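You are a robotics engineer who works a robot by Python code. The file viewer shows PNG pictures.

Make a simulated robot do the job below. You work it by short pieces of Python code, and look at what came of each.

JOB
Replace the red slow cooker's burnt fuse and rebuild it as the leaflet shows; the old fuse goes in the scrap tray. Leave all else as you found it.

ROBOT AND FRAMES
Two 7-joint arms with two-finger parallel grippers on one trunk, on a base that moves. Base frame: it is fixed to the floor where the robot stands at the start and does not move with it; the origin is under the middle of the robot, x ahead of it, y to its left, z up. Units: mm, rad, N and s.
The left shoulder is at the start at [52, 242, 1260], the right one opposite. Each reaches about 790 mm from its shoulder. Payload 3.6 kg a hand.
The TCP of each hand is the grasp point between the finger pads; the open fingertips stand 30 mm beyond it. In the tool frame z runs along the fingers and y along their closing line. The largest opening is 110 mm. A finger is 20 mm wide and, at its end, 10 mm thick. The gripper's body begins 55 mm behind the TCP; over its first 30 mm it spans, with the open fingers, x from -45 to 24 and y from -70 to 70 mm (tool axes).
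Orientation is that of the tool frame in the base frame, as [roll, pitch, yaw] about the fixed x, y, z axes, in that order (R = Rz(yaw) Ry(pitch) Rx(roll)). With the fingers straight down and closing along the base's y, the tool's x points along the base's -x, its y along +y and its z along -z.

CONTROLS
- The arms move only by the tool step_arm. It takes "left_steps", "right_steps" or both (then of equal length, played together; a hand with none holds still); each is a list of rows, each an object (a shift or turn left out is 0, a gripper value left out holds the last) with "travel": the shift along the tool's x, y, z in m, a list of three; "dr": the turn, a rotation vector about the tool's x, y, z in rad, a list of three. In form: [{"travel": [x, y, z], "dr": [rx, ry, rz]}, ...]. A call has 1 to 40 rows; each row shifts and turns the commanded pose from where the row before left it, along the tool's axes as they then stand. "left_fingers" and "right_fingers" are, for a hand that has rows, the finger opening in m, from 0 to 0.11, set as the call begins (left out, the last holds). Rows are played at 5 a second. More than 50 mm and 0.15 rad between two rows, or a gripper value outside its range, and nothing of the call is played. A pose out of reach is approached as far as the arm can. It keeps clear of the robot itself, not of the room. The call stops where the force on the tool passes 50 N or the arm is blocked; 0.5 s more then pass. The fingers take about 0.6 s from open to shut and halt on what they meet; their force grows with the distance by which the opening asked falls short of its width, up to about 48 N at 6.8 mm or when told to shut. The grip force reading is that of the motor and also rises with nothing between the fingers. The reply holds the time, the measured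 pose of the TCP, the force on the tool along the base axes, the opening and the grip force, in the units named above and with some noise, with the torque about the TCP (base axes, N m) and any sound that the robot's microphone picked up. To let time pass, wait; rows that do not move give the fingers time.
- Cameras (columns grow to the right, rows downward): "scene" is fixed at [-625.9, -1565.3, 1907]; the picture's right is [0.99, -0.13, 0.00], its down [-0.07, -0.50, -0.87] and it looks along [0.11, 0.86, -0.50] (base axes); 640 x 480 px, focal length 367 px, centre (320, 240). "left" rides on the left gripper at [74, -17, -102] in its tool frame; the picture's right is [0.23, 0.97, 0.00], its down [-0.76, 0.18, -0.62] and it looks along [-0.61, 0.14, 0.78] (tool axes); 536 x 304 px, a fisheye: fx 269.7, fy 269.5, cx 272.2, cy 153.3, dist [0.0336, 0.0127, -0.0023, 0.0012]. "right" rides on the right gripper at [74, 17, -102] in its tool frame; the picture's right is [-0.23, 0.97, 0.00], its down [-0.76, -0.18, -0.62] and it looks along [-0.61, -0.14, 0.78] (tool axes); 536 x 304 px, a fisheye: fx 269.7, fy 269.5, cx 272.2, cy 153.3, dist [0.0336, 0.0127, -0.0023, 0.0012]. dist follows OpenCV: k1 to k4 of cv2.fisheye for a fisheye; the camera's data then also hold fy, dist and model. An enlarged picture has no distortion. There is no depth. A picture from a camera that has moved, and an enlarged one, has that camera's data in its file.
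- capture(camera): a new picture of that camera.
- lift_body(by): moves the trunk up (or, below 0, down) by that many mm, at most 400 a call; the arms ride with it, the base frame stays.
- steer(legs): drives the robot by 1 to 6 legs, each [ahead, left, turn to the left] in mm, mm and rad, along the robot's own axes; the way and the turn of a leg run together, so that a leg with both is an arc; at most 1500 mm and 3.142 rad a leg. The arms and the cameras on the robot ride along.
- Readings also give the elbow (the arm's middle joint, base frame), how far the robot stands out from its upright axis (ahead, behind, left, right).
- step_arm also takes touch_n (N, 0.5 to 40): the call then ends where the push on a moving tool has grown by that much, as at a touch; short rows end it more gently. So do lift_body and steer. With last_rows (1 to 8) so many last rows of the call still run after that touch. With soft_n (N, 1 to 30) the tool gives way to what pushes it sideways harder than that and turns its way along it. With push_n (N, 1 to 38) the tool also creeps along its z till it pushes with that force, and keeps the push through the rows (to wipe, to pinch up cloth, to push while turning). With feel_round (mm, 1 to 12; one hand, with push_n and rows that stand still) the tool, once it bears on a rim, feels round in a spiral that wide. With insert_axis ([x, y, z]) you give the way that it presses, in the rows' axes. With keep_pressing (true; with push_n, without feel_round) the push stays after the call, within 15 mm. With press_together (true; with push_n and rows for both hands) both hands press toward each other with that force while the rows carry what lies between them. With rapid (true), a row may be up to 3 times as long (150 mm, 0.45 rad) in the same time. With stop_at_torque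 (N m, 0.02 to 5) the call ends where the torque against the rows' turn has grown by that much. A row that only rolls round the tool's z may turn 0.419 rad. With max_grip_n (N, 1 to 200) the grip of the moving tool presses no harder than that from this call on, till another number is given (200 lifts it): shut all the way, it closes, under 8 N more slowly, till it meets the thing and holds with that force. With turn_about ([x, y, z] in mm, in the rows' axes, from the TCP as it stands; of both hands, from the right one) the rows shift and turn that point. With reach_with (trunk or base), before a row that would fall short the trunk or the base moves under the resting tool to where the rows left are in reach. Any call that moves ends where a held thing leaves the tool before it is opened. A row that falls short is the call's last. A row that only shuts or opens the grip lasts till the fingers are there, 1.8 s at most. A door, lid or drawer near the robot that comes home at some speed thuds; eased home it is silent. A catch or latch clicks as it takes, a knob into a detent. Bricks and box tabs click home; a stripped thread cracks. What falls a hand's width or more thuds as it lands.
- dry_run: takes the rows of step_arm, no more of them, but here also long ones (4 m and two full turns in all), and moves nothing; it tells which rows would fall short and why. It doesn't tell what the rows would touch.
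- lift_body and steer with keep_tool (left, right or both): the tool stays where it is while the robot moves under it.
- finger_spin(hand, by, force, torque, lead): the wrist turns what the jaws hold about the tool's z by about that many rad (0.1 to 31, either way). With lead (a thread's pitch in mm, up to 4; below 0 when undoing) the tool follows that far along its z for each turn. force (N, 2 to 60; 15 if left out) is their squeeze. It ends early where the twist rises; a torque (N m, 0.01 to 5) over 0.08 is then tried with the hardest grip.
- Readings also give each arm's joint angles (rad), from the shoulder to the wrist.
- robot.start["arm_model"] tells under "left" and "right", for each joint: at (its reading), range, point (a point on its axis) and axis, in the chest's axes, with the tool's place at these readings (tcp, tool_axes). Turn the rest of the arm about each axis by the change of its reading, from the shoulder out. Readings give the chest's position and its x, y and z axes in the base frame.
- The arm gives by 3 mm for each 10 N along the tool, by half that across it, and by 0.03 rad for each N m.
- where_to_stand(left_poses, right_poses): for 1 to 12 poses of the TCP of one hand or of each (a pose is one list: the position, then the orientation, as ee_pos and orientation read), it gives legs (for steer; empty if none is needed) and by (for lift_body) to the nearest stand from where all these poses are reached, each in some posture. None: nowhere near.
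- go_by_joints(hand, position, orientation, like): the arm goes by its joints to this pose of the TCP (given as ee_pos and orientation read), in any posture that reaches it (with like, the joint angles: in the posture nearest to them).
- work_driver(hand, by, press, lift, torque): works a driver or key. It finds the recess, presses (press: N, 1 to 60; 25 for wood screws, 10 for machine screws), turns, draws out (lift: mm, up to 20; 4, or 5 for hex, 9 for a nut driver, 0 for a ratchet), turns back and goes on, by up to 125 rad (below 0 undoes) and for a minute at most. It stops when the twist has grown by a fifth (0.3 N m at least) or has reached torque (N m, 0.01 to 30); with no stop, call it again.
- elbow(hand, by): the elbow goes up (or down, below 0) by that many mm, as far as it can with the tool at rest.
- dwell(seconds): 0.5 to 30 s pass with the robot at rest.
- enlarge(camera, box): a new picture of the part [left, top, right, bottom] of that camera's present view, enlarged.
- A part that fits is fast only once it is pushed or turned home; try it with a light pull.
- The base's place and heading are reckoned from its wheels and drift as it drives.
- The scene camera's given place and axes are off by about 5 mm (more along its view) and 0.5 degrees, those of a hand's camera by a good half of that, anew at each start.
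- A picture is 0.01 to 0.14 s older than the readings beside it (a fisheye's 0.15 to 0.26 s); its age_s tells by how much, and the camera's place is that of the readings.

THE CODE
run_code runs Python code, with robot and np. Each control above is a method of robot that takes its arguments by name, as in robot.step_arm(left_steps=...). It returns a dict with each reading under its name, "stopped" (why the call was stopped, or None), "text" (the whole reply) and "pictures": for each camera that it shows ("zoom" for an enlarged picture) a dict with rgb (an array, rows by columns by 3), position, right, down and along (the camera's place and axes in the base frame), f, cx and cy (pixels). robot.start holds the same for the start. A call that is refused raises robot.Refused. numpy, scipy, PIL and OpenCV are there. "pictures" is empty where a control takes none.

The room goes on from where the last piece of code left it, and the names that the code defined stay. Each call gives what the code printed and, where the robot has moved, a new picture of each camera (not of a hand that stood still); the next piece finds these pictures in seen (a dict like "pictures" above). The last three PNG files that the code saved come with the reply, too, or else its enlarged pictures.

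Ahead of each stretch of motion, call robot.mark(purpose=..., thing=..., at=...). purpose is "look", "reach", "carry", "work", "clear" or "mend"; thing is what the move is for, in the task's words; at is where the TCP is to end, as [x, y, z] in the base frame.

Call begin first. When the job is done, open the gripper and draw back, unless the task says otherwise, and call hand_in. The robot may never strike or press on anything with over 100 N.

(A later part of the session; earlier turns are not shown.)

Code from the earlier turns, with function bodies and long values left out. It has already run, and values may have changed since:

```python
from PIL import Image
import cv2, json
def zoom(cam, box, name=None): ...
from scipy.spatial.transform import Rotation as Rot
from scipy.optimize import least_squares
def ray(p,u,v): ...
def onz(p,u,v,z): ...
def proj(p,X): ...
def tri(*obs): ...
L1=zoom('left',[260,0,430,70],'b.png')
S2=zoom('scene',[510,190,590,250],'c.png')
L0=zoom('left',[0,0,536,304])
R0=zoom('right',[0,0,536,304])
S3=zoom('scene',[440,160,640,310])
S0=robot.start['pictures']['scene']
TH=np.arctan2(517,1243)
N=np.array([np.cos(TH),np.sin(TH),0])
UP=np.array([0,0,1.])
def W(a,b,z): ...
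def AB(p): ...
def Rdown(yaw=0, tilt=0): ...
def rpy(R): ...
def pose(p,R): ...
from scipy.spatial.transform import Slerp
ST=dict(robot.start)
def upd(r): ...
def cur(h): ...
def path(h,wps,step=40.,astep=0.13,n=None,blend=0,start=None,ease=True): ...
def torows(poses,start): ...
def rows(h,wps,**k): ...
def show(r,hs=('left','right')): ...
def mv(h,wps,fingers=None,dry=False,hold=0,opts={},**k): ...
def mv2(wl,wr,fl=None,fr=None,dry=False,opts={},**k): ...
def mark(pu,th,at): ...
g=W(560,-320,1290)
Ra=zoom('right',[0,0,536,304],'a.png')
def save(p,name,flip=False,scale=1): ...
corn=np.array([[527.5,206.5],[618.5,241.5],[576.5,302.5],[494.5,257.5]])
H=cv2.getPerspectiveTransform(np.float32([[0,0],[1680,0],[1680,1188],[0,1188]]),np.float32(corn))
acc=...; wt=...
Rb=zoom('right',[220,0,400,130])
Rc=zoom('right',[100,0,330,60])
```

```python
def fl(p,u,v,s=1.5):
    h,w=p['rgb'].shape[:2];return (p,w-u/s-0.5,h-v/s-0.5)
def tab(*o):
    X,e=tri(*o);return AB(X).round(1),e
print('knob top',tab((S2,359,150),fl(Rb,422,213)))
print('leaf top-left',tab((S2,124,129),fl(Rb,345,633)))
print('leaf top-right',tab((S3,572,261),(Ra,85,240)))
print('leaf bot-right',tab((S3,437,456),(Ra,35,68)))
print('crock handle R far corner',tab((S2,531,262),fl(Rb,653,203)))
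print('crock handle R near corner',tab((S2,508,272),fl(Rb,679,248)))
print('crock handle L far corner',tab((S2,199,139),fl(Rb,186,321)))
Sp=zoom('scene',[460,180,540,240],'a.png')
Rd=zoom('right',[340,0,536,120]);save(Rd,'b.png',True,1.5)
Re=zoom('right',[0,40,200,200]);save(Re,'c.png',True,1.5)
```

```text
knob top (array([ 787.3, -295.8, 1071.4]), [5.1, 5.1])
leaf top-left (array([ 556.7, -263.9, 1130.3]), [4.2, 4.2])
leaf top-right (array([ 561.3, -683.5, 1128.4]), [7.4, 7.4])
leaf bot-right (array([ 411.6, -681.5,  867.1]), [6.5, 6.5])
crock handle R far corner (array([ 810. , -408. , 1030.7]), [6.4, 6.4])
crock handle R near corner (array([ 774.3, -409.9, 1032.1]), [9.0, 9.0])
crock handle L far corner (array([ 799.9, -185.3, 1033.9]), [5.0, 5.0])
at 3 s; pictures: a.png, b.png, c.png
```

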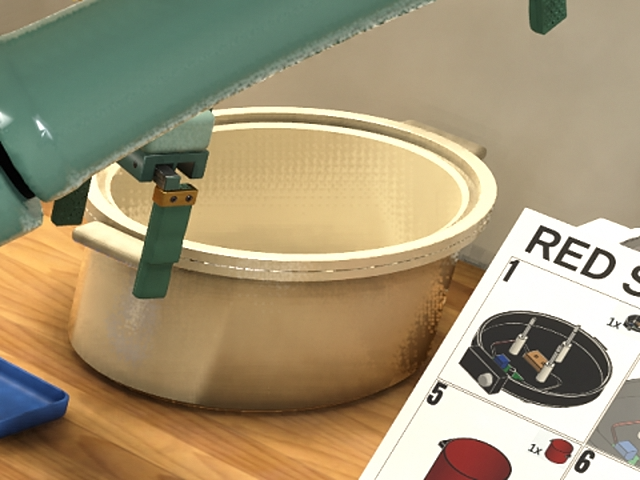

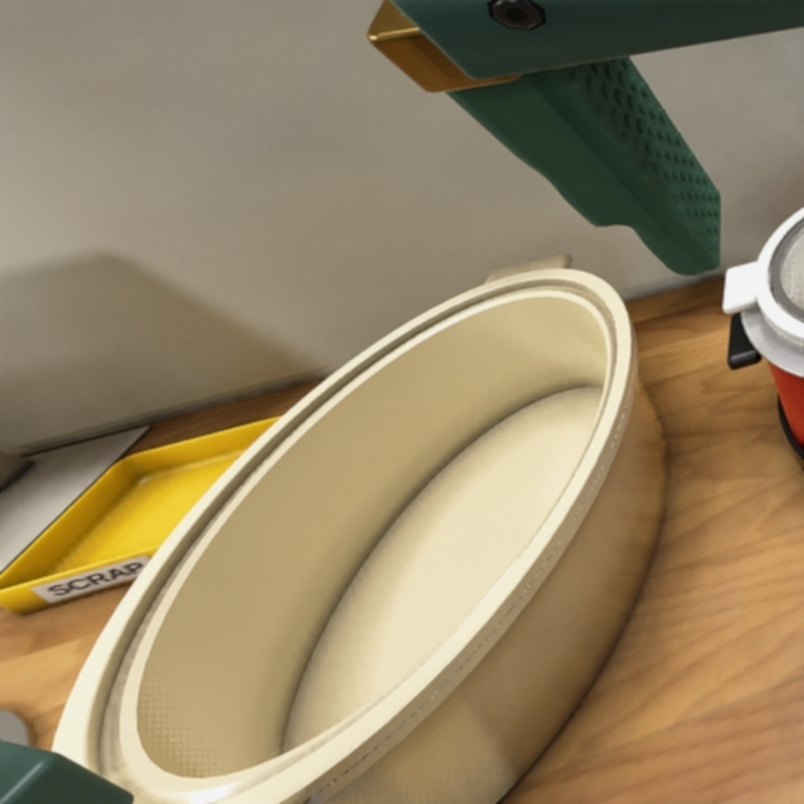

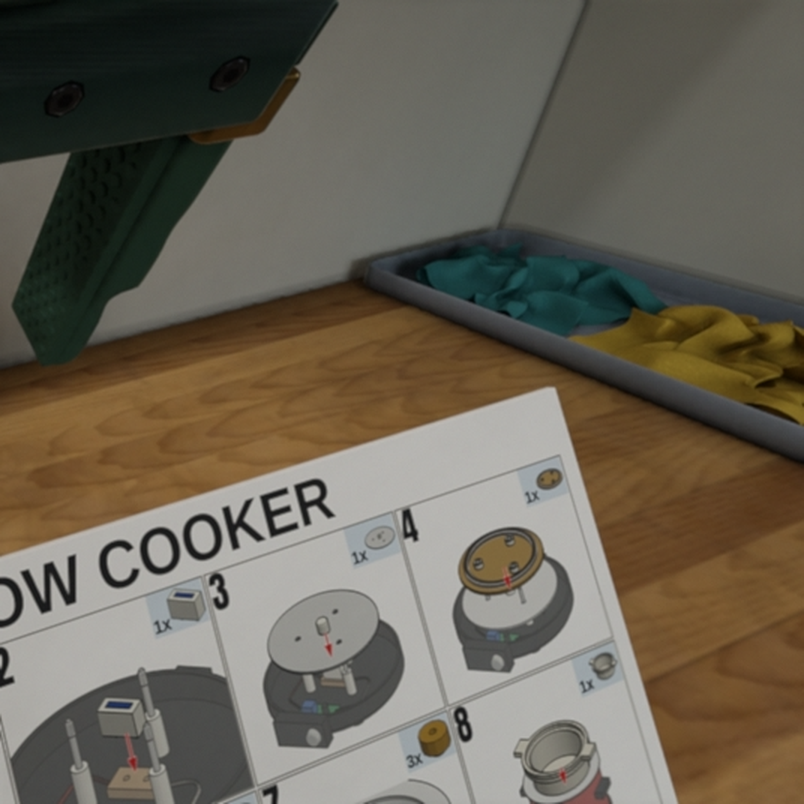

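```python
for (u,v) in [(262,108),(243,100),(236,72),(343,86),(363,60),(300,98),(232,30),(375,20)]:
    print('R0',(u,v),onz(R0,u,v,60).round(),onz(R0,u,v,180).round())
for (u,v) in [(178,10),(200,43),(255,58),(310,40),(322,5)]:
    print('L0',(u,v),onz(L0,u,v,60).round(),onz(L0,u,v,180).round())
print('cloth tray',AB(onz(*fl(Re,365,283),872)),AB(onz(*fl(Re,803,455),872)))
print('wall',AB(onz(*fl(Re,100,345),872)),AB(onz(*fl(Rd,650,293),872)),AB(onz(*fl(Rd,100,428),872)))
print('scrap',[AB(onz(*fl(Rd,u,v),897)).round() for u,v in [(0,580),(125,457),(275,418)]], AB(onz(*fl(Rd,25,612),872)).round())
print('pot rim',[AB(onz(*fl(Rd,u,v),1005)).round() for u,v in [(560,268),(632,330),(600,480),(480,660),(340,790),(55,750),(200,490),(400,325)]])
print('pot base',[AB(onz(*fl(Rd,u,v),872)).round() for u,v in [(666,470),(630,630),(500,795)]])
print('pot handle',tab((Sp,487,148),fl(Rd,570,257)))
print('shelf',[ (AB(ray(Ra,u,v)[1])) for u,v in [(20,447),(480,462)]], AB(Ra['position']))
zoom('scene',[330,290,450,400],'a.png')
# reach probe
p0,R0_=cur('left')
for z in (700,900,1100):
  for x in (620,660,700,740,780,820):
    tgt=np.array([x,242,z]);
    r=robot.dry_run(left_steps=torows([(tgt,R0_)],(p0,R0_)))
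    print(z,x,r['text'][:330].replace('\n',' | '))
```

```text
R0 (262, 108) [ 177. -180.   60.] [ 191. -176.  180.]
R0 (243, 100) [ 132. -258.   60.] [ 151. -245.  180.]
R0 (236, 72) [  46. -258.   60.] [  75. -245.  180.]
R0 (343, 86) [191. 188.  60.] [204. 151. 180.]
R0 (363, 60) [135. 267.  60.] [154. 221. 180.]
R0 (300, 98) [185.  -2.  60.] [198. -18. 180.]
R0 (232, 30) [ -57. -233.   60.] [ -16. -223.  180.]
R0 (375, 20) [ 45. 302.  60.] [ 74. 252. 180.]
L0 (178, 10) [ 112. -275.   60.] [ 144. -225.  180.]
L0 (200, 43) [ 171. -200.   60.] [ 196. -159.  180.]
L0 (255, 58) [158.  19.  60.] [185.  36. 180.]
L0 (310, 40) [ 64. 225.  60.] [101. 218. 180.]
L0 (322, 5) [-19. 240.  60.] [ 28. 232. 180.]
cloth tray [  985.595 -1194.345   872.   ] [  605.678 -1197.06    872.   ]
wall [ 993.925 -770.028  872.   ] [993.589 -40.96  872.   ] [995.934 463.568 872.   ]
scrap [array([822., 365., 897.]), array([917., 367., 897.]), array([918., 256., 897.])] [810. 356. 872.]
pot rim [array([ 887.,  -28., 1005.]), array([ 787., -108., 1005.]), array([ 670., -116., 1005.]), array([ 596.,  -83., 1005.]), array([ 566.,  -45., 1005.]), array([ 618.,   92., 1005.]), array([ 745.,  130., 1005.]), array([ 861.,   81., 1005.])]
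pot base [array([769., -96., 872.]), array([662., -92., 872.]), array([603., -37., 872.])]
pot handle (array([ 881.1,  -47.5, 1020.2]), [4.8, 4.8])
shelf [array([ 0.425, -0.887,  0.179]), array([0.837, 0.394, 0.38 ])] [ 401.608 -294.732 1337.3  ]
700 620 left hand would fall short: row 1 (row 1: the arm is stretched; short by 95.0 mm and 0.0 rad; the last pose is in reach with the trunk moved by -200.0 mm; with reach_with the robot looks for a place from which the rows are in reach)
700 660 left hand would fall short: row 1 (row 1: the arm is stretched; short by 131.0 mm and 0.0 rad; the last pose is in reach with the trunk moved by -250.0 mm; with reach_with the robot looks for a place from which the rows are in reach)
700 700 left hand would fall short: row 1 (row 1: the arm is stretched; short by 167.0 mm and 0.0 rad; the last pose is in reach with the trunk moved by -300.0 mm; with reach_with the robot looks for a place from which the rows are in reach)
700 740 left hand would fall short: row 1 (row 1: the arm is stretched; short by 202.0 mm and 0.0 rad; the last pose is in reach with the trunk moved by -350.0 mm; with reach_with the robot looks for a place from which the rows are in reach)
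700 780 left hand would fall short: row 1 (row 1: the arm is stretched; short by 237.0 mm and 0.0 rad; the last pose is in reach with the trunk moved by -350.0 mm; with reach_with the robot looks for a place from which the rows are in reach)
700 820 left hand would fall short: row 1 (row 1: the arm is stretched; short by 272.0 mm and 0.0 rad; no clear posture reaches the last pose from here; it does with the base 100.0 mm ahead and 0.0 to the left and the trunk moved by -300.0; with reach_with the robot looks for a place from which the rows are in reach)
900 620 every row is in reach
900 660 left hand would fall short: row 1 (row 1: the arm is stretched; short by 32.0 mm and 0.0 rad; the last pose is in reach with the trunk moved by -200.0 mm; with reach_with the robot looks for a place from which the rows are in reach)
900 700 left hand would fall short: row 1 (row 1: the arm is stretched; short by 73.0 mm and 0.0 rad; the last pose is in reach with the trunk moved by -150.0 mm; with reach_with the robot looks for a place from which the rows are in reach)
900 740 left hand would fall short: row 1 (row 1: the arm is stretched; short by 114.0 mm and 0.0 rad; the last pose is in reach with the trunk moved by -250.0 mm; with reach_with the robot looks for a place from which the rows are in reach)
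900 780 left hand would fall short: row 1 (row 1: the arm is stretched; short by 150.0 mm and 0.0 rad; no clear posture reaches the last pose from here; it does with the base 100.0 mm ahead and 0.0 to the left and the trunk moved by -300.0; with reach_with the robot looks for a place from which the rows are in reach)
900 820 left hand would fall short: row 1 (row 1: the arm is stretched; short by 190.0 mm and 0.0 rad; no clear posture reaches the last pose from here; it does with the base 200.0 mm ahead and 0.0 to the left and the trunk moved by -150.0; with reach_with the robot looks for a place from which the rows are in reach)
1100 620 every row is in reach
1100 660 left hand would fall short: row 1 (row 1: the arm is stretched; short by 7.0 mm and 0.0 rad; the last pose is in reach with the trunk moved by -50.0 mm; with reach_with the robot looks for a place from which the rows are in reach)
1100 700 left hand would fall short: row 1 (row 1: the arm is stretched; short by 50.0 mm and 0.0 rad; no clear posture reaches the last pose from here; it does with the base 100.0 mm ahead and 0.0 to the left; it does with the tool turned by [0.0, -0.524, 0.0] rad about the base axes; with reach_with the robot looks for a place from whi
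1100 740 left hand would fall short: row 1 (row 1: the arm is stretched; short by 91.0 mm and 0.0 rad; no clear posture reaches the last pose from here; it does with the base 200.0 mm ahead and 0.0 to the left; with reach_with the robot looks for a place from which the rows are in reach)
1100 780 left hand would fall short: row 1 (row 1: the arm is stretched; short by 132.0 mm and 0.0 rad; no clear posture reaches the last pose from here; it does with the base 200.0 mm ahead and 0.0 to the left; with reach_with the robot looks for a place from which the rows are in reach)
1100 820 left hand would fall short: row 1 (row 1: the arm is stretched; short by 172.0 mm and 0.0 rad; no clear posture reaches the last pose from here; it does with the base 200.0 mm ahead and 0.0 to the left and the trunk moved by -150.0; with reach_with the robot looks for a place from which the rows are in reach)
at 3 s; pictures: scene, a.png
```

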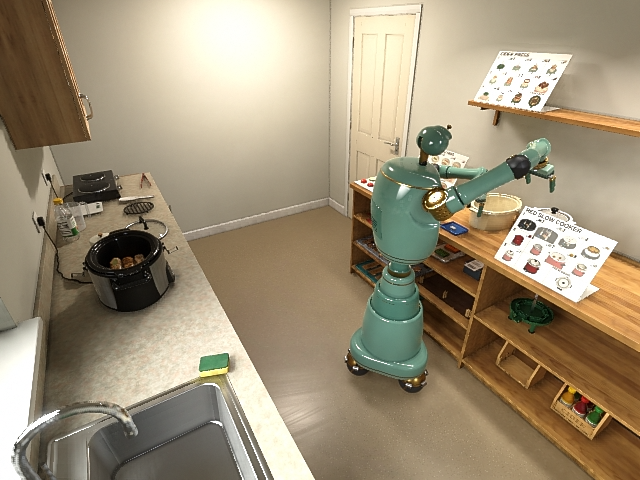

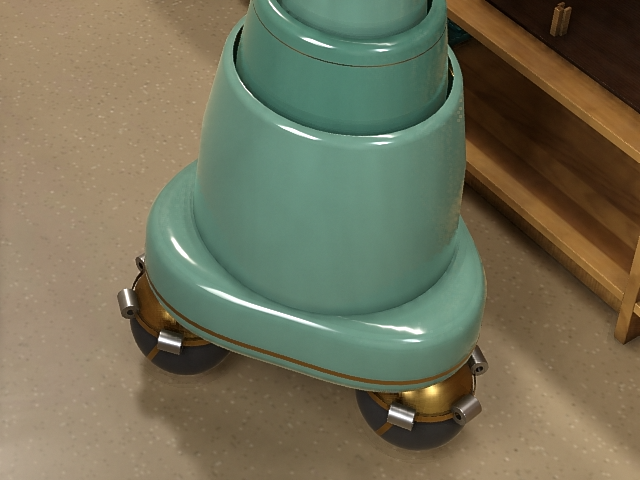

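```python
AM=robot.start['arm_model']
def rot(ax,a):
    ax=np.array(ax,float);ax=ax/np.linalg.norm(ax);K=np.array([[0,-ax[2],ax[1]],[ax[2],0,-ax[0]],[-ax[1],ax[0],0]])
    return np.eye(3)+np.sin(a)*K+(1-np.cos(a))*K@K
def fk(h,q,chest):
    m=AM[h];cp,cR=chest;R=cR.copy();t=cp.copy();pts=[];axs=[]
    for i in range(7):
        p=np.array(m['point'][i]);pts.append(R@p+t);axs.append(R@np.array(m['axis'][i]))
        Q=rot(m['axis'][i],q[i]-m['at'][i]);t=t+R@(p-Q@p);R=R@Q
    return R@np.array(m['tcp'])+t,R@np.array(m['tool_axes']).T,np.array(pts),np.array(axs)
def chest_now(): return np.array(ST['chest position'],float),np.array(ST['chest axes'],float).T
def chest_at(a,b,hd,by=0):
    pit=0.089+max(-0.089,-by*0.001);Rz=rot([0,0,1],TH+hd)
    return W(a,b,0)+Rz@np.array([365*np.sin(pit),0,1261+by]),Rz@rot([0,1,0],pit)
def swivel(pts):
    s,e,w=pts[1],pts[3],pts[5];u=(w-s)/np.linalg.norm(w-s);v=e-s-u*((e-s)@u);up=UP-u*u[2];up/=np.linalg.norm(up);lf=np.cross(up,u)
    return np.arctan2(v@up,v@lf)   # 0 = elbow to the left, pi/2 up
def ik(h,p,R,chest,q0,sw=None,it=60):
    q=np.array(q0,float)
    for _ in range(it):
        P,Q,pts,axs=fk(h,q,chest)
        e=np.r_[(p-P)/200,Rot.from_matrix(R@Q.T).as_rotvec()]
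        J=np.vstack([np.cross(axs,P-pts).T/200,axs.T])
        if sw is not None:
            s0=swivel(pts);g=np.zeros(7)
            for i in range(4):
                qq=q.copy();qq[i]+=1e-4;g[i]=((swivel(fk(h,qq,chest)[2])-s0+np.pi)%(2*np.pi)-np.pi)/1e-4
            J=np.vstack([J,0.3*g]);e=np.r_[e,0.3*((sw-s0+np.pi)%(2*np.pi)-np.pi)]
        if np.abs(e).max()<2e-4:break
        dq=J.T@np.linalg.solve(J@J.T+2e-3*np.eye(len(e)),e);q+=dq*min(1,0.3/np.abs(dq).max())
    P,Q,pts,axs=fk(h,q,chest)
    return q,np.linalg.norm(p-P),pts
for h in('left','right'):
    P,Q,pts,axs=fk(h,ST[h+'_joint angles'],chest_now());print(h,P-cur(h)[0],pts[3]-ST[h+'_elbow'],swivel(pts));print(np.array([AB(x) for x in pts]).round())
print('start right swivel',swivel(fk('right',robot.start['right_joint angles'],chest_now())[2]))
ch=chest_at(70,-400,-1.05)
q0=np.array(ST['left_joint angles'])
print('shoulder',AB(fk('left',q0,ch)[2][1]))
spots=dict(knob=(787,-296,1080),tabL=(787,-205,1045),nutfar=(825,-296,975),fuse=(787,-296,930),A=(465,-130,915),B1=(730,-450,960),B2=(700,-690,980),C1=(470,-790,920),high=(700,-400,1250))
for nme,s in spots.items():
  for sw in (0.3,0.9):
    q,e,pts=ik('left',W(*s),Rdown(0),ch,[1.2,1.2,-1.2,1.3,2.0,-1.9,2.3],sw)
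    print(nme,sw,q.round(2),round(e,1),'elb',AB(pts[3]).round())
```

```text
left [0.069 1.086 1.147] [ 0.871  1.48  -0.308] -0.31708224624080655
[[ 115.  141. 1260.]
 [ 141.  204. 1260.]
 [ 226.  231. 1232.]
 [ 435.  266. 1171.]
 [ 477.  179. 1181.]
 [ 505.  -11. 1218.]
 [ 505.  -11. 1163.]]
right [0.479 1.102 0.639] [-1.022  3.308  0.426] 2.546309274190336
[[ -18. -179. 1260.]
 [ -45. -242. 1260.]
 [   8. -295. 1316.]
 [ 153. -403. 1442.]
 [ 248. -388. 1457.]
 [ 428. -312. 1449.]
 [ 453. -314. 1400.]]
start right swivel 3.1009885253669673
shoulder [ 305.372 -324.569 1259.484]
knob 0.3 [ 0.9   1.88 -1.05  1.48  2.3  -1.65  1.19] 0.0 elb [ 550. -137. 1318.]
knob 0.9 [ 0.14  2.12 -0.81  1.48  2.64 -1.19  0.8 ] 0.0 elb [ 551. -198. 1406.]
tabL 0.3 [ 1.27  1.96 -1.48  1.4   2.24 -1.59  0.94] 0.0 elb [ 523. -103. 1297.]
tabL 0.9 [ 0.41  2.06 -1.17  1.4   2.61 -1.15  0.59] 0.0 elb [ 541. -157. 1380.]
nutfar 0.3 [ 1.56  1.65 -1.82  1.2   2.14 -1.48  1.  ] 0.0 elb [ 579. -171. 1252.]
nutfar 0.9 [ 2.86  1.28 -3.64  1.2   2.57 -1.09  0.71] 0.0 elb [ 594. -219. 1321.]
fuse 0.3 [ 1.95  1.74 -2.27  1.37  2.   -1.37  1.08] 0.0 elb [ 564. -150. 1233.]
fuse 0.9 [-0.16  1.82 -0.65  1.37  2.39 -0.92  0.79] 0.0 elb [ 590. -204. 1311.]
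A 0.3 [ 1.68  2.94 -2.19  2.32  1.49 -1.35  0.92] 0.0 elb [ 231.  -21. 1235.]
A 0.9 [ 1.25  2.6  -2.32  2.32  1.29 -0.74  1.05] 0.0 elb [ 341.  -25. 1344.]
B1 0.3 [ 2.    1.49 -2.3   1.62  1.98 -1.41  1.57] 0.0 elb [ 599. -215. 1257.]
B1 0.9 [ 2.54  1.09 -3.26  1.62  2.29 -0.88  1.27] 0.0 elb [ 603. -285. 1351.]
B2 0.3 [ 1.66  0.79 -1.91  1.08  2.18 -1.51  1.75] 0.0 elb [ 600. -430. 1250.]
B2 0.9 [ 1.95  0.6  -2.63  1.08  2.63 -1.16  1.47] 0.0 elb [ 579. -469. 1312.]
C1 0.3 [ 1.58  0.4  -1.95  1.28  2.   -1.37  2.32] 0.0 elb [ 537. -533. 1225.]
C1 0.9 [ 1.86  0.19 -2.53  1.28  2.42 -0.94  2.04] 0.0 elb [ 495. -571. 1298.]
high 0.3 [ 0.43  2.1  -0.27  1.7   2.73 -1.98  1.68] 0.0 elb [ 530. -168. 1412.]
high 0.9 [ 3.33  0.64 -3.65  1.7   2.94 -1.51  1.16] 0.0 elb [ 476. -227. 1503.]
at 3 s; pictures: none, as the robot has not moved
```

```python
p=zoom('scene',[400,290,640,470],'a.png')
print('divider foot',AB(onz(S0,461,366,0)),'left end foot',AB(onz(S0,351,273,0)))
def basepose():
    x,y,hd=ST['robot x, y, heading'];return np.array([x,y,0.]),hd
def leg_to(a,b,hd):
    p,h0=basepose();D=rot([0,0,1],-h0)@(W(a,b,0)-p);th=TH+hd-h0
    v=rot([0,0,1],-th/2)@D/np.sinc(th/2/np.pi);return [float(v[0]),float(v[1]),float(th)]
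def sim_leg(leg,n=8):
    p,h0=basepose()
    for s in np.linspace(0,1,n):
        th=leg[2]*s;D=rot([0,0,1],h0+th/2)@np.array([leg[0],leg[1],0])*s*np.sinc(th/2/np.pi);P=p+D
        hd=h0+th-TH;gap=365-AB(P)[0]-max(186*np.cos(hd+k) for k in(1.047,-1.047,3.1416))-89
        f=lambda X:AB(P+rot([0,0,1],th)@(np.array(X)-p)).round()
        print(AB(P)[:2].round(),round(hd,2),'gap',round(gap),'L',f(ST['left_ee_pos']),'Le',f(ST['left_elbow']),'R',f(ST['right_ee_pos']),'Re',f(ST['right_elbow']))
leg=leg_to(100,-380,0.436);print(leg);sim_leg(leg)
ch=chest_at(100,-380,0.436);q=np.array(ST['right_joint angles'])
print('shoulder',AB(fk('right',q,ch)[2][1]))
for nme,s,R in [('knob',(787,-296,1080),Rdown(1.0,0)),('knob',(787,-296,1080),Rdown(0.9,0.25)),('knob',(787,-296,1080),Rdown(1.57,0.0)),('knob',(787,-296,1080),Rdown(np.pi+0.4,-0.25)),('lidpark',(490,-850,920),Rdown(1.57,0)),('tab',(787,-387,1045),Rdown(np.pi,0)),('tab',(787,-387,1140),Rdown(np.pi,0)),('crockpark',(700,-891,975),Rdown(np.pi,0))]:
    q0=np.array([1.9,0.6,-1.9,1.0,-1.9,1.6,-1.0])
    q,e,pts=ik('right',W(*s),R,ch,q0,2.8);print(nme,q.round(2),round(e,1),AB(pts[3]).round())
```

```text
divider foot [ 447.358 -230.818   -0.   ] left end foot [418.565 997.267   0.   ]
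[95.52507678981164, -393.1074767414469, 0.8311625842702742]
[-1. -0.] -0.4 gap 129 L [ 504.  -12. 1027.] Le [ 434.  265. 1171.] R [ 512. -317. 1278.] Re [ 153. -407. 1441.]
[ -6. -58.] -0.28 gap 149 L [ 496.   -9. 1027.] Le [ 394.  257. 1171.] R [ 540. -312. 1278.] Re [ 195. -443. 1441.]
[  -5. -115.] -0.16 gap 164 L [ 488.   -8. 1027.] Le [ 355.  245. 1171.] R [ 568. -303. 1278.] Re [ 240. -474. 1441.]
[   3. -173.] -0.04 gap 174 L [ 480.   -7. 1027.] Le [ 318.  228. 1171.] R [ 594. -291. 1278.] Re [ 289. -500. 1441.]
[  18. -228.] 0.08 gap 153 L [ 472.   -8. 1027.] Le [ 283.  206. 1171.] R [ 619. -276. 1278.] Re [ 340. -520. 1441.]
[  39. -282.] 0.2 gap 114 L [ 464.   -9. 1027.] Le [ 251.  181. 1171.] R [ 642. -258. 1278.] Re [ 394. -533. 1441.]
[  67. -333.] 0.32 gap 71 L [ 456.  -12. 1027.] Le [ 222.  152. 1171.] R [ 662. -238. 1278.] Re [ 449. -540. 1441.]
[ 100. -380.] 0.44 gap 24 L [ 449.  -15. 1027.] Le [ 197.  120. 1171.] R [ 680. -215. 1278.] Re [ 504. -541. 1441.]
shoulder [ 248.922 -577.262 1259.484]
knob [ 1.71  0.05  4.41  0.2  -8.15  1.88 -4.16] 2.3 [ 527. -433. 1265.]
knob [ 1.82  0.4  -1.94  0.91 -1.66  1.39 -3.54] 0.0 [ 558. -539. 1297.]
knob [ 1.7  -0.09  1.3   0.08 -5.05  1.9   1.4 ] 22.0 [ 533. -446. 1280.]
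knob [ 1.83  0.38 -1.94  0.95 -1.81  1.43  0.18] 0.0 [ 557. -532. 1299.]
lidpark [ 1.64  2.12 -2.07  1.92 -2.1   1.28  1.49] 0.0 [ 239. -890. 1248.]
tab [ 1.76  0.48 -1.95  0.85 -1.78  1.66  0.26] 0.0 [ 561. -563. 1279.]
tab [ 1.93  0.46 -1.96  0.8  -1.81  1.88  0.13] 0.0 [ 555. -559. 1326.]
crockpark [ 1.63  1.48 -1.93  0.98 -1.79  1.49 -0.54] 0.0 [ 429. -834. 1248.]
at 3 s; pictures: a.png
```

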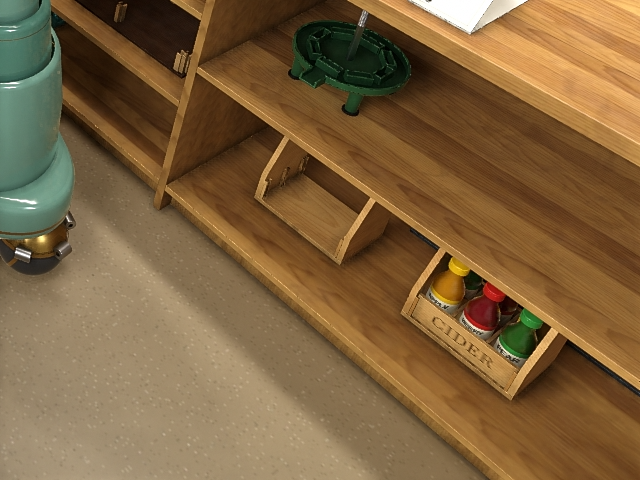

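```python
Sd=p
print('foot',AB(onz(Sd,161,209,0)))
print('mid shelf corner at divider',tab((Sd,197,70),(R0,318,206)))
print('low shelf corner at divider',tab((Sd,167,188),(R0,299,174)))
for z in(0,40,80): print(z,[AB(onz(Sd,u,v,z)).round() for u,v in[(167,188),(330,318),(520,470)]],[AB(onz(R0,u,v,z)).round() for u,v in[(176,268),(298,171),(470,33)]])
im=Image.fromarray(R0['rgb']).crop((150,0,536,300)).resize((1158,900),Image.LANCZOS);im.save('a.png')
zoom('scene',[340,120,480,330],'b.png')
```

```text
foot [ 428.659 -242.137    0.   ]
mid shelf corner at divider (array([ 505.5, -215.5,  387.6]), [23.0, 23.0])
low shelf corner at divider (array([ 429.5, -236. ,   68.1]), [5.2, 5.2])
0 [array([ 493., -204.,    0.]), array([ 514., -631.,    0.]), array([  532., -1010.,     0.])] [array([  430., -1477.,     0.]), array([ 422., -228.,    0.]), array([413., 599.,   0.])]
40 [array([ 458., -225.,   40.]), array([ 478., -643.,   40.]), array([  496., -1014.,    40.])] [array([  423., -1434.,    40.]), array([ 415., -228.,   40.]), array([406., 569.,  40.])]
80 [array([ 423., -246.,   80.]), array([ 443., -655.,   80.]), array([  460., -1018.,    80.])] [array([  416., -1390.,    80.]), array([ 408., -229.,   80.]), array([400., 539.,  80.])]
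at 3 s; pictures: a.png, b.png
```

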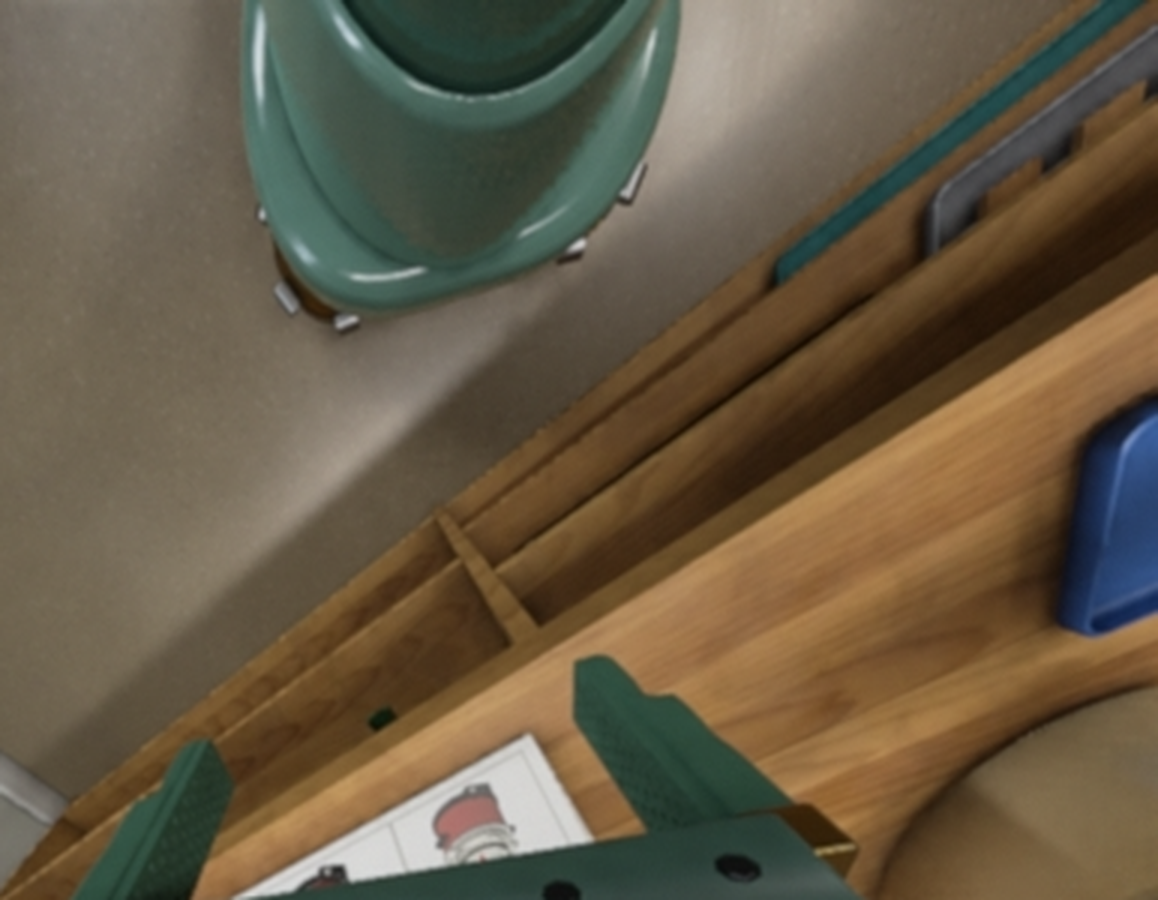

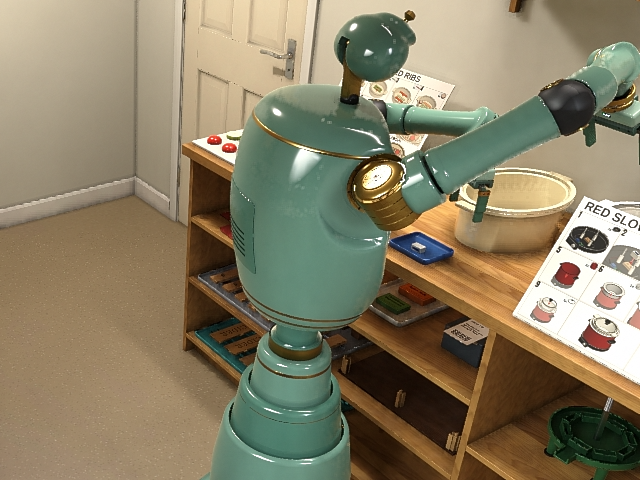

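```python
leg=leg_to(122,-360,0.436);print(leg);sim_leg(leg,4)
mark('reach','slow cooker lid',W(700,-196,1278))
r=upd(robot.steer(legs=[leg]));show(r);print(AB(basepose()[0]),basepose()[1]-TH)
Rf=zoom('right',[0,0,536,304]);save(Rf,'a.png',True,1.5)
Lf=zoom('left',[0,0,536,304]);save(Lf,'b.png',True,1.5)
```

```text
[118.58695543472655, -372.98663598522364, 0.8311625842702742]
[-1. -0.] -0.4 gap 129 L [ 504.  -12. 1027.] Le [ 434.  265. 1171.] R [ 512. -317. 1278.] Re [ 153. -407. 1441.]
[   6. -130.] -0.12 gap 159 L [ 495.   -3. 1027.] Le [ 351.  244. 1171.] R [ 586. -295. 1278.] Re [ 265. -479. 1441.]
[  48. -253.] 0.16 gap 111 L [ 483.    3. 1027.] Le [ 278.  201. 1171.] R [ 651. -253. 1278.] Re [ 393. -518. 1441.]
[ 122. -360.] 0.44 gap 2 L [ 471.    5. 1027.] Le [ 219.  140. 1171.] R [ 702. -195. 1278.] Re [ 526. -521. 1441.]
t 6.3 stopped: None
  left abz [ 462.4   25.4 1026.3] zax [-0.002 -0.001 -1.   ] yax [-0.439  0.899 -0.001] F [ 0.3  0.9 -0.3] M [ 0.01 -0.03 -0.02] w 110.1 gf 0.0 elb [ 207.  153. 1167.] q [ 1.27  0.66 -1.19  1.78  2.08 -2.2   1.81]
  right abz [ 696.6 -170.8 1278.8] zax [ 0.311  0.32  -0.895] yax [-0.716  0.698  0.001] F [-0.2 -0.3 -0.3] M [0.   0.01 0.01] w 109.9 gf 0.1 elb [ 524. -500. 1441.] q [ 2.35  0.32 -2.09  1.3  -1.47  1.32 -3.01]
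  | trunk travel left (down, up): [-375.0, 388.0]
  | robot x, y, heading: [240.8, -276.5, 0.85]
  | chest position: [264.5, -250.0, 1260.6]
[ 116.149 -347.773    0.   ] 0.4558374157297258
at 6 s; pictures: scene, right, left, a.png, b.png
```

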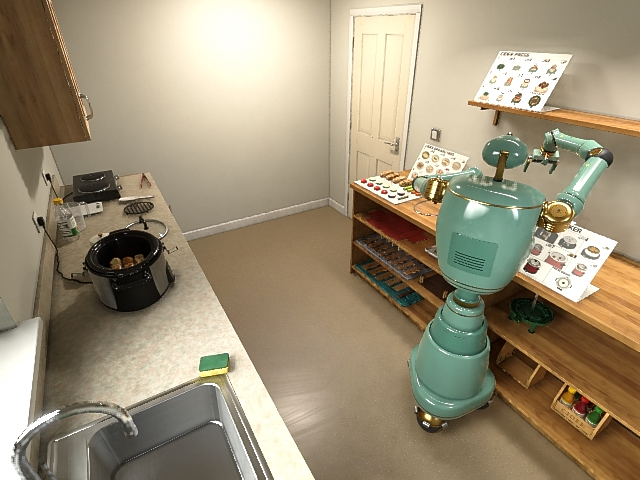

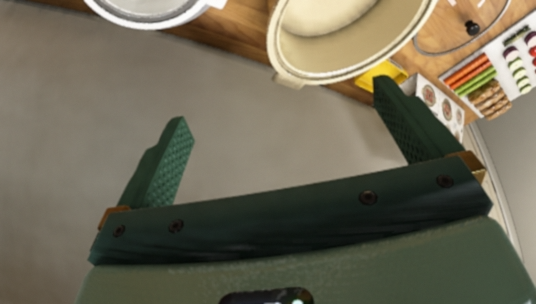

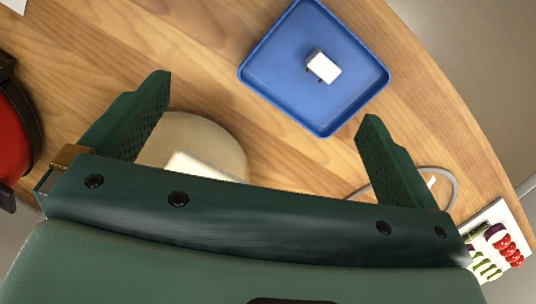

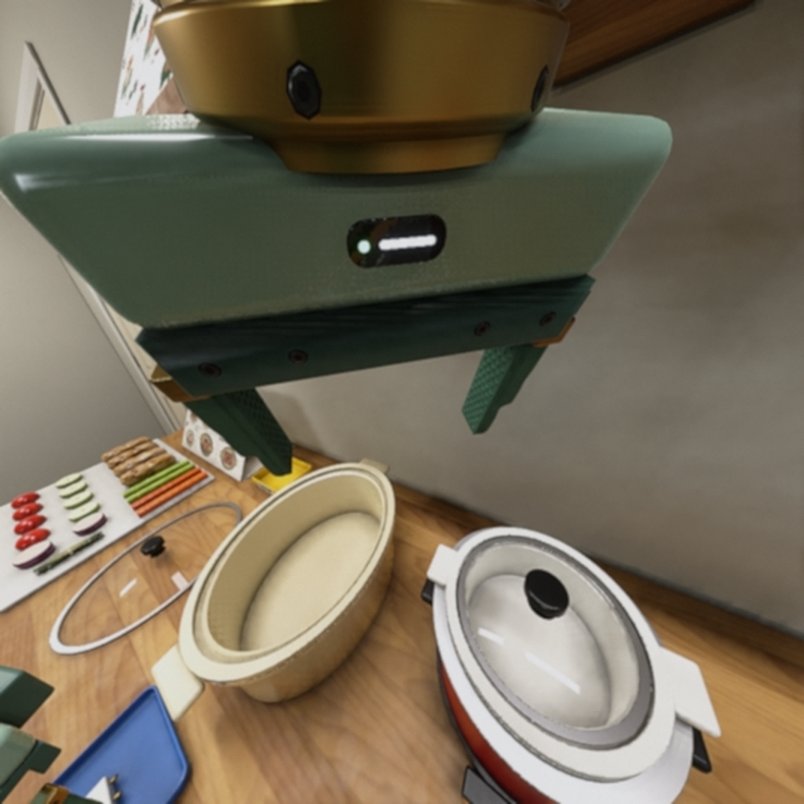

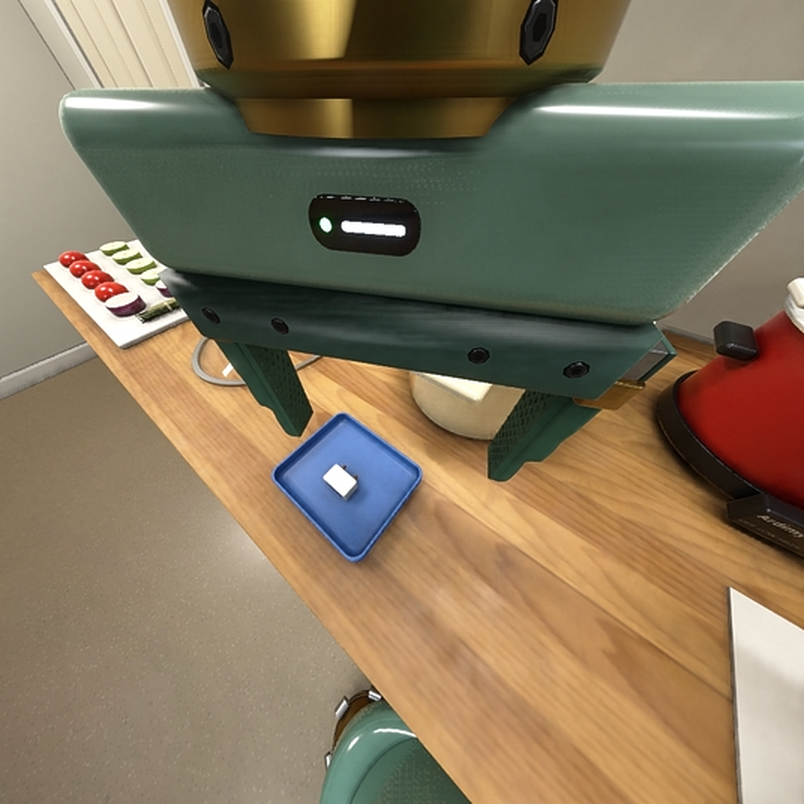

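```python
try:
    p=zoom('right',[40,-120,260,60]);print({k:(v if k!='rgb' else v.shape) for k,v in p.items()})
except Exception as e: print('err',e)
Rg=zoom('right',[20,0,280,10]);print({k:(v if k!='rgb' else v.shape) for k,v in Rg.items()});save(Rg,'a.png',True,1.5)
Lg=zoom('left',[230,0,400,140]);save(Lg,'b.png',True,1.5)
Lh=zoom('left',[0,30,120,230]);save(Lh,'c.png',True,1.5)
```

```text
err -120 is not a number from 0 to 304
{'position': array([ 652.5,   12.6, 1338. ]), 'right': array([-0.83 ,  0.548,  0.103]), 'down': array([0.316, 0.31 , 0.897]), 'along': array([ 0.46 ,  0.777, -0.43 ]), 'f': 358.5, 'cx': 524.4, 'cy': 531.6, 'age_s': 0.23, 'rgb': (536, 536, 3)}
at 6 s; pictures: a.png, b.png, c.png
```

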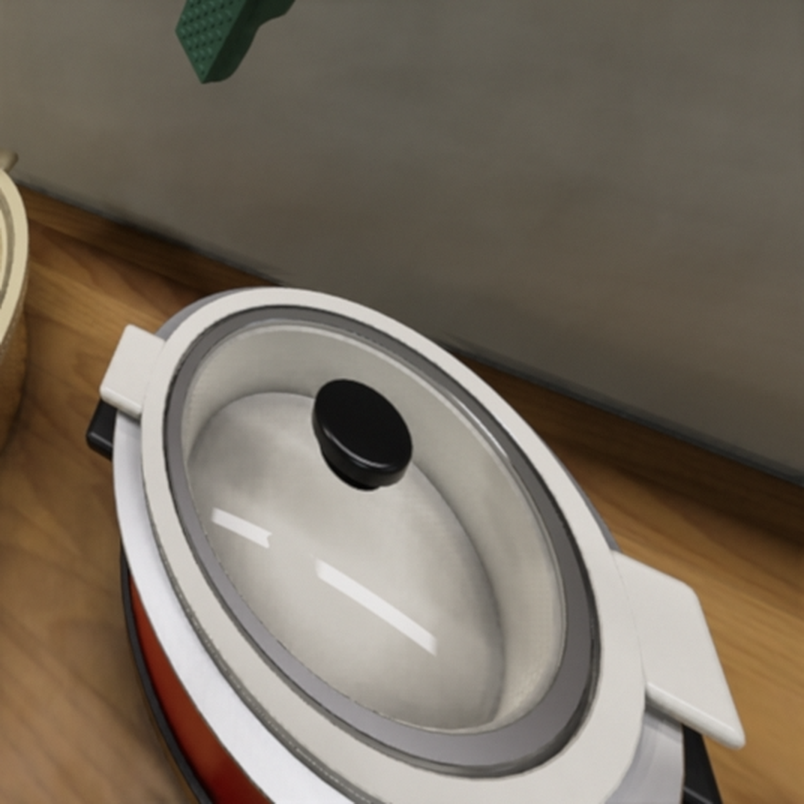

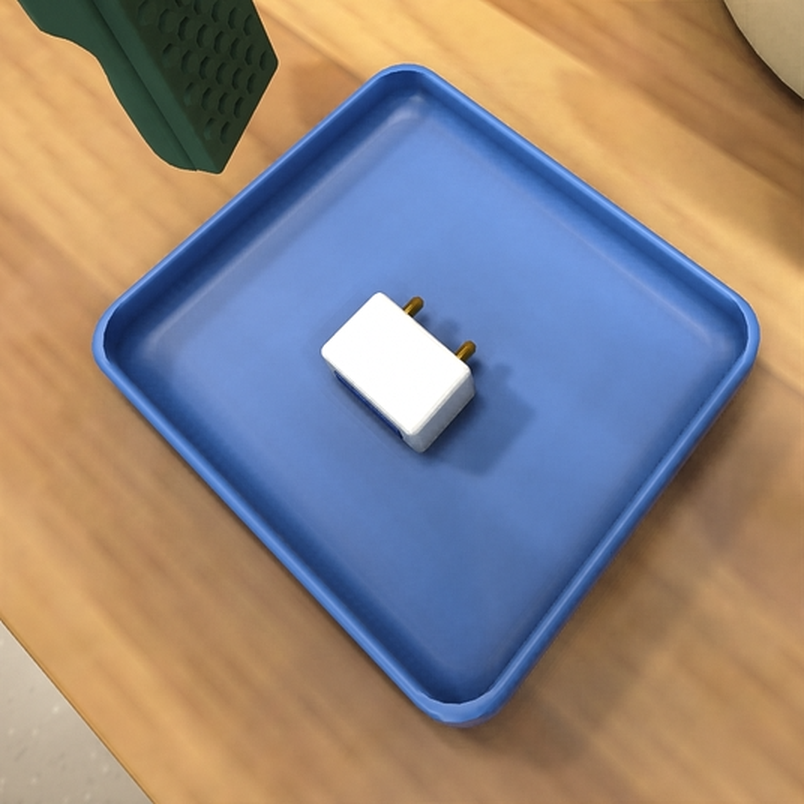

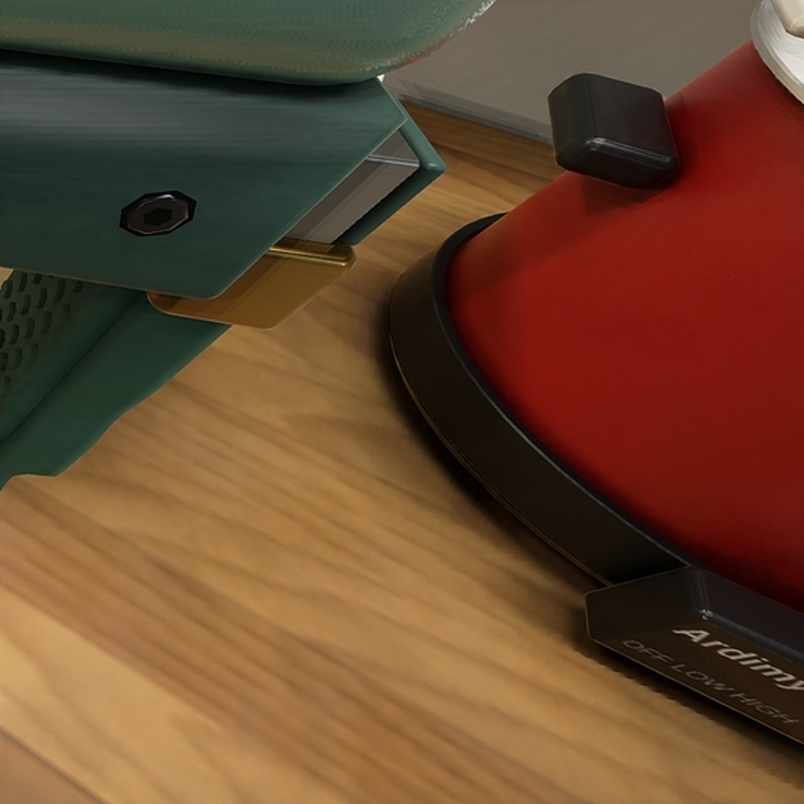

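```python
print('knob',tab(fl(Rb,422,213),fl(Rg,362,421)))
print('tabR far',tab(fl(Rb,653,203),fl(Rg,692,588)))
print('tabR near',tab(fl(Rb,679,248),fl(Rg,741,738)))
print('tabL far',tab(fl(Rb,186,321),fl(Rg,129,326)))
print('tabL near',tab(fl(Rb,181,381),fl(Rg,103,384)))
print('fuse corners',[tab((L1,*a),fl(Lg,*b)) for a,b in [((307,79),(323,352)),((302,155),(380,294)),((203,172),(469,370)),((199,96),(410,434))]])
def circ(c,r,n=120,z=None):
    t=np.linspace(0,2*np.pi,n);return np.array([W(c[0]+r*np.cos(x),c[1]+r*np.sin(x),c[2]) for x in t])
def overlay(p,curves,name,flip=True,scale=1.5,pts=()):
    im=cv2.resize(p['rgb'],None,fx=scale,fy=scale,interpolation=cv2.INTER_CUBIC)
    cols=[(0,255,0),(255,0,255),(0,255,255),(255,255,0),(255,0,0),(0,128,255)]
    for i,c in enumerate(curves):
        c=np.array(c);c=c[(c-p['position'])@p['along']>5]
        if len(c)<2: continue
        uv=(proj(p,c)+0.5)*scale-0.5
        for u,v in uv:
            if abs(u)<1e4 and abs(v)<1e4: cv2.circle(im,(int(u*16),int(v*16)),14,cols[i%6],-1,cv2.LINE_AA,4)
    for X in pts:
        u,v=(proj(p,X)+0.5)*scale-0.5;cv2.drawMarker(im,(int(round(u)),int(round(v))),(255,0,0),cv2.MARKER_CROSS,14,1)
    im=Image.fromarray(im)
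    if flip: im=im.rotate(180)
    im.save(name)
def fitcirc(obs,z=None,r=None,x0=(787,-296,1030,90)):
    # obs: list of (p,u,v) on a level circle
    RY=[ray(*o) for o in obs]
    def f(x):
        zz=x[2] if z is None else z;rr=x[3] if r is None else r
        P=np.array([AB(o+d*(zz-o[2])/d[2]) for o,d in RY]);return np.hypot(P[:,0]-x[0],P[:,1]-x[1])-rr
    s=least_squares(f,x0);x=s.x
    if z is not None:x[2]=z
    if r is not None:x[3]=r
    return x.round(1),round(float(np.sqrt(np.mean(s.fun**2))),2)
ob=[fl(Rb,*a) for a in [(470,167),(350,195),(262,268),(236,340),(270,418),(380,449),(520,420),(610,340),(634,270),(580,192)]]+[fl(Rg,*a) for a in [(265,288),(190,316),(143,430),(165,560),(270,720),(600,785),(645,680),(560,490),(420,340)]]
print(fitcirc(ob))
```

```text
knob (array([ 788.4, -279.8, 1061.3]), [14.0, 14.0])
tabR far (array([ 825.7, -399.7, 1004.1]), [12.9, 12.9])
tabR near (array([ 778.7, -397.9, 1010.7]), [12.7, 12.7])
tabL far (array([ 787.4, -171. , 1040.2]), [13.5, 13.5])
tabL near (array([ 754.2, -171. , 1036.8]), [13.5, 13.5])
fuse corners [(array([434.4,  67.8, 919.5]), [6.5, 6.5]), (array([449.3,  66.7, 922.7]), [6.6, 6.6]), (array([449. ,  41.9, 923.8]), [6.3, 6.3]), (array([433.1,  40.4, 928.4]), [6.4, 6.4])]
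(array([ 779.7, -278.4, 1029.8,   90.8]), 11.08)
at 6 s; pictures: none, as the robot has not moved
```

```python
pairs=[(fl(Rb,422,213),fl(Rg,362,421),1071),(fl(Rb,653,203),fl(Rg,692,588),1031),(fl(Rb,679,248),fl(Rg,741,738),1031),(fl(Rb,186,321),fl(Rg,129,326),1031),(fl(Rb,181,381),fl(Rg,103,384),1031)]
pairs+=[((L1,*a),fl(Lg,*b),890) for a,b in [((307,79),(323,352)),((302,155),(380,294)),((203,172),(469,370)),((199,96),(410,434))]]
pairs+=[((L1,73,363),fl(Lg,757,325),886),((L1,424,316),fl(Lg,408,66),886),((L0,275,116),fl(Lg,458,720),886),((L0,386,94),fl(Lg,95,345),886)]
for a,b,z in pairs: print(AB(onz(*a,z)).round(1),AB(onz(*b,z)).round(1),(AB(onz(*b,z))-AB(onz(*a,z))).round(1))
def resid(x):
    out=[];Rz=rot([0,0,1],x[2]);c=basepose()[0]
    for a,b,z in pairs:
        o1,d1=ray(*a);o2,d2=ray(*b);o2=Rz@(o2-c)+c+W(x[0],x[1],0);d2=Rz@d2
        n=np.cross(d1,d2);n/=np.linalg.norm(n);out.append(n@(o2-o1))
        out+=list(0.3*((o2+d2*(z-o2[2])/d2[2])-onz(*a,z))[:2])
    return np.array(out)
s=least_squares(resid,[0,0,0]);print(s.x,np.abs(s.fun).max())
x=s.x;Rz=rot([0,0,1],x[2]);c=basepose()[0]
def fixp(p,Rz,c,t):
    q=dict(p);q['position']=Rz@(p['position']-c)+c+t
    for k in('right','down','along'):q[k]=Rz@p[k]
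    return q
for a,b,z in pairs: print(tab(a,(fixp(b[0],Rz,c,W(x[0],x[1],0)),b[1],b[2])))
```

```text
[ 779.9 -293.5 1071. ] [ 778.8 -265.  1071. ] [-1.1 28.5  0. ]
[ 799.9 -403.6 1031. ] [ 803.3 -374.  1031. ] [ 3.4 29.6  0. ]
[ 763. -404. 1031.] [ 764.  -375.2 1031. ] [ 1.  28.8  0. ]
[ 797.8 -181.7 1031. ] [ 792.6 -154.6 1031. ] [-5.1 27.1  0. ]
[ 759.7 -182.9 1031. ] [ 756.6 -155.5 1031. ] [-3.1 27.4  0. ]
[441.9  74.  890. ] [432.1  84.1 890. ] [-9.8 10.1  0. ]
[459.4  73.9 890. ] [449.7  84.3 890. ] [-9.8 10.3  0. ]
[458.9  45.6 890. ] [449.9  55.8 890. ] [-9.  10.2  0. ]
[440.8  44.7 890. ] [431.9  56.  890. ] [-8.9 11.3  0. ]
[508.7   0.7 886. ] [500.5  12.6 886. ] [-8.2 11.9  0. ]
[512.6 119.  886. ] [500.8 128.7 886. ] [-11.9   9.7   0. ]
[408.6   2.3 886. ] [401.4  12.5 886. ] [-7.1 10.2  0. ]
[411.  117.9 886. ] [400.6 127.7 886. ] [-10.4   9.8   0. ]
[-8.914 -1.019 -0.04 ] 2.837590532189927
(array([ 767.6, -292.7, 1079.4]), [0.9, 0.9])
(array([ 787.7, -399.6, 1039.9]), [0.9, 0.9])
(array([ 748.1, -398.4, 1042.8]), [1.4, 1.4])
(array([ 784.8, -185.5, 1041. ]), [0.1, 0.1])
(array([ 751.5, -184.9, 1038. ]), [0.6, 0.6])
(array([443.6,  81.8, 863.9]), [0.4, 0.4])
(array([463.5,  82.5, 861.2]), [0.6, 0.6])
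(array([463.1,  51.2, 859.1]), [0.4, 0.4])
(array([441.7,  48.4, 869.9]), [0.0, 0.0])
(array([521.1,   0.8, 848.4]), [0.0, 0.0])
(array([530. , 141.5, 838.3]), [1.3, 1.3])
(array([406.9,   2.5, 866.5]), [0.1, 0.1])
(array([410.3, 125.1, 870.1]), [0.7, 0.7])
at 6 s; pictures: none, as the robot has not moved
```

```python
FR={'O':np.zeros(3),'yaw':TH}
def W(a,b,z): return FR['O']+rot([0,0,1],FR['yaw'])@np.array([a,b,z],float)
def ABv(v): return rot([0,0,1],-FR['yaw'])@np.array(v,float)
def AB(p): return ABv(np.array(p,float)-FR['O'])
def Wv(a,b,z): return rot([0,0,1],FR['yaw'])@np.array([a,b,z],float)
def Rdown(yaw=0,tilt=0):
    R0=np.diag([-1.,1,-1]);return rot([0,0,1],FR['yaw']+yaw)@rot([0,1,0],-tilt)@R0
def correct(da,db,dth,about):
    # true table coords = Rz(dth)(old-about)+about+(da,db)
    about=np.array([about[0],about[1],0.]);pw=W(*about);new=about+np.array([da,db,0])
    FR['yaw']-=dth;FR['O']=pw-rot([0,0,1],FR['yaw'])@new
correct(-8.9,-1.0,-0.04,AB(basepose()[0]))
def show(r,hs=('left','right')):
    print('t',r.get('clock'),'stopped:',r['stopped'])
    for h in hs:
        if h+'_ee_pos' in r:
            R=cur(h)[1]
            print(' ',h,'abz',AB(r[h+'_ee_pos']).round(1),'zax',ABv(R[:,2]).round(3),'yax',ABv(R[:,1]).round(3),'F',ABv(r[h+'_contact_force']).round(1),'M',ABv(r[h+'_moment']).round(2),'w',r[h+'_grip_width'],'gf',r[h+'_grip_force'],'elb',AB(r[h+'_elbow']).round(0),'q',np.round(r[h+'_joint angles'],2))
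    for l in r['text'].split('\n'):
        if not l.startswith(('left_','right_','clock','chest axes','stands out','trunk travel','robot x','chest pos')): print('  |',l)
def where(): 
    p,h=basepose();print('base',AB(p)[:2].round(1),'hd',round(h-FR['yaw'],3),'chest',AB(ST['chest position']).round(),'pitch',ST['chest axes'][2][:2])
def leg_to(a,b,hd):
    p,h0=basepose();D=rot([0,0,1],-h0)@(W(a,b,0)-p);th=FR['yaw']+hd-h0
    v=rot([0,0,1],-th/2)@D/np.sinc(th/2/np.pi);return [float(v[0]),float(v[1]),float(th)]
def sim_leg(leg,n=8):
    p,h0=basepose()
    for s in np.linspace(0,1,n):
        th=leg[2]*s;D=rot([0,0,1],h0+th/2)@np.array([leg[0],leg[1],0])*s*np.sinc(th/2/np.pi);P=p+D
        hd=h0+th-FR['yaw'];gap=402-AB(P)[0]-max(186*np.cos(hd+k) for k in(1.047,-1.047,3.1416))-89
        f=lambda X:AB(P+rot([0,0,1],th)@(np.array(X)-p)).round()
        print(AB(P)[:2].round(),round(hd,2),'gap',round(gap),'L',f(ST['left_ee_pos']),'Le',f(ST['left_elbow']),'R',f(ST['right_ee_pos']),'Re',f(ST['right_elbow']))
def chest_at(a,b,hd,by=0):
    pit=0.089+max(-0.089,-by*0.001);Rz=rot([0,0,1],FR['yaw']+hd)
    return W(a,b,0)+Rz@np.array([365*np.sin(pit),0,1261+by]),Rz@rot([0,1,0],pit)
where();print(AB(onz(*fl(Rg,362,421),1075)))
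g=W(770,-293,1165)
wp=[(W(730,-260,1240),Rdown(-0.3,0.15)),(g,Rdown(-1.2,0))]
mv('right',wp,blend=60,dry=True)
```

```text
base [ 107.2 -348.8] hd 0.416 chest [ 140. -335. 1261.] pitch [0.0586, 0.0669]
[ 770.113 -292.035 1075.   ]
dry 17 every row is in reach
at 6 s; pictures: scene
```

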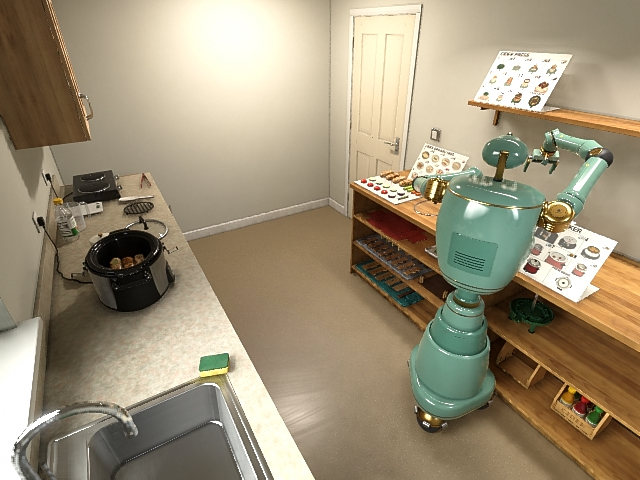

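```python
mark('reach','slow cooker lid',g)
r=mv('right',wp,blend=60,fingers=70)
Rh=zoom('right',[100,0,440,20]);save(Rh,'a.png',True,1.5)
```

```text
t 10.7 stopped: None
  right abz [ 770.1 -295.  1166.2] zax [ 0.004  0.003 -1.   ] yax [0.932 0.362 0.005] F [-0.4  0.5  0.5] M [ 0.   -0.02 -0.02] w 70.0 gf 0.1 elb [ 549. -482. 1355.] q [ 2.04  0.26 -2.17  0.74 -1.55  1.84 -1.74]
  | right joints allow a turn about the tool's z of: [4.712, -1.222]
at 11 s; pictures: scene, right, a.png
```

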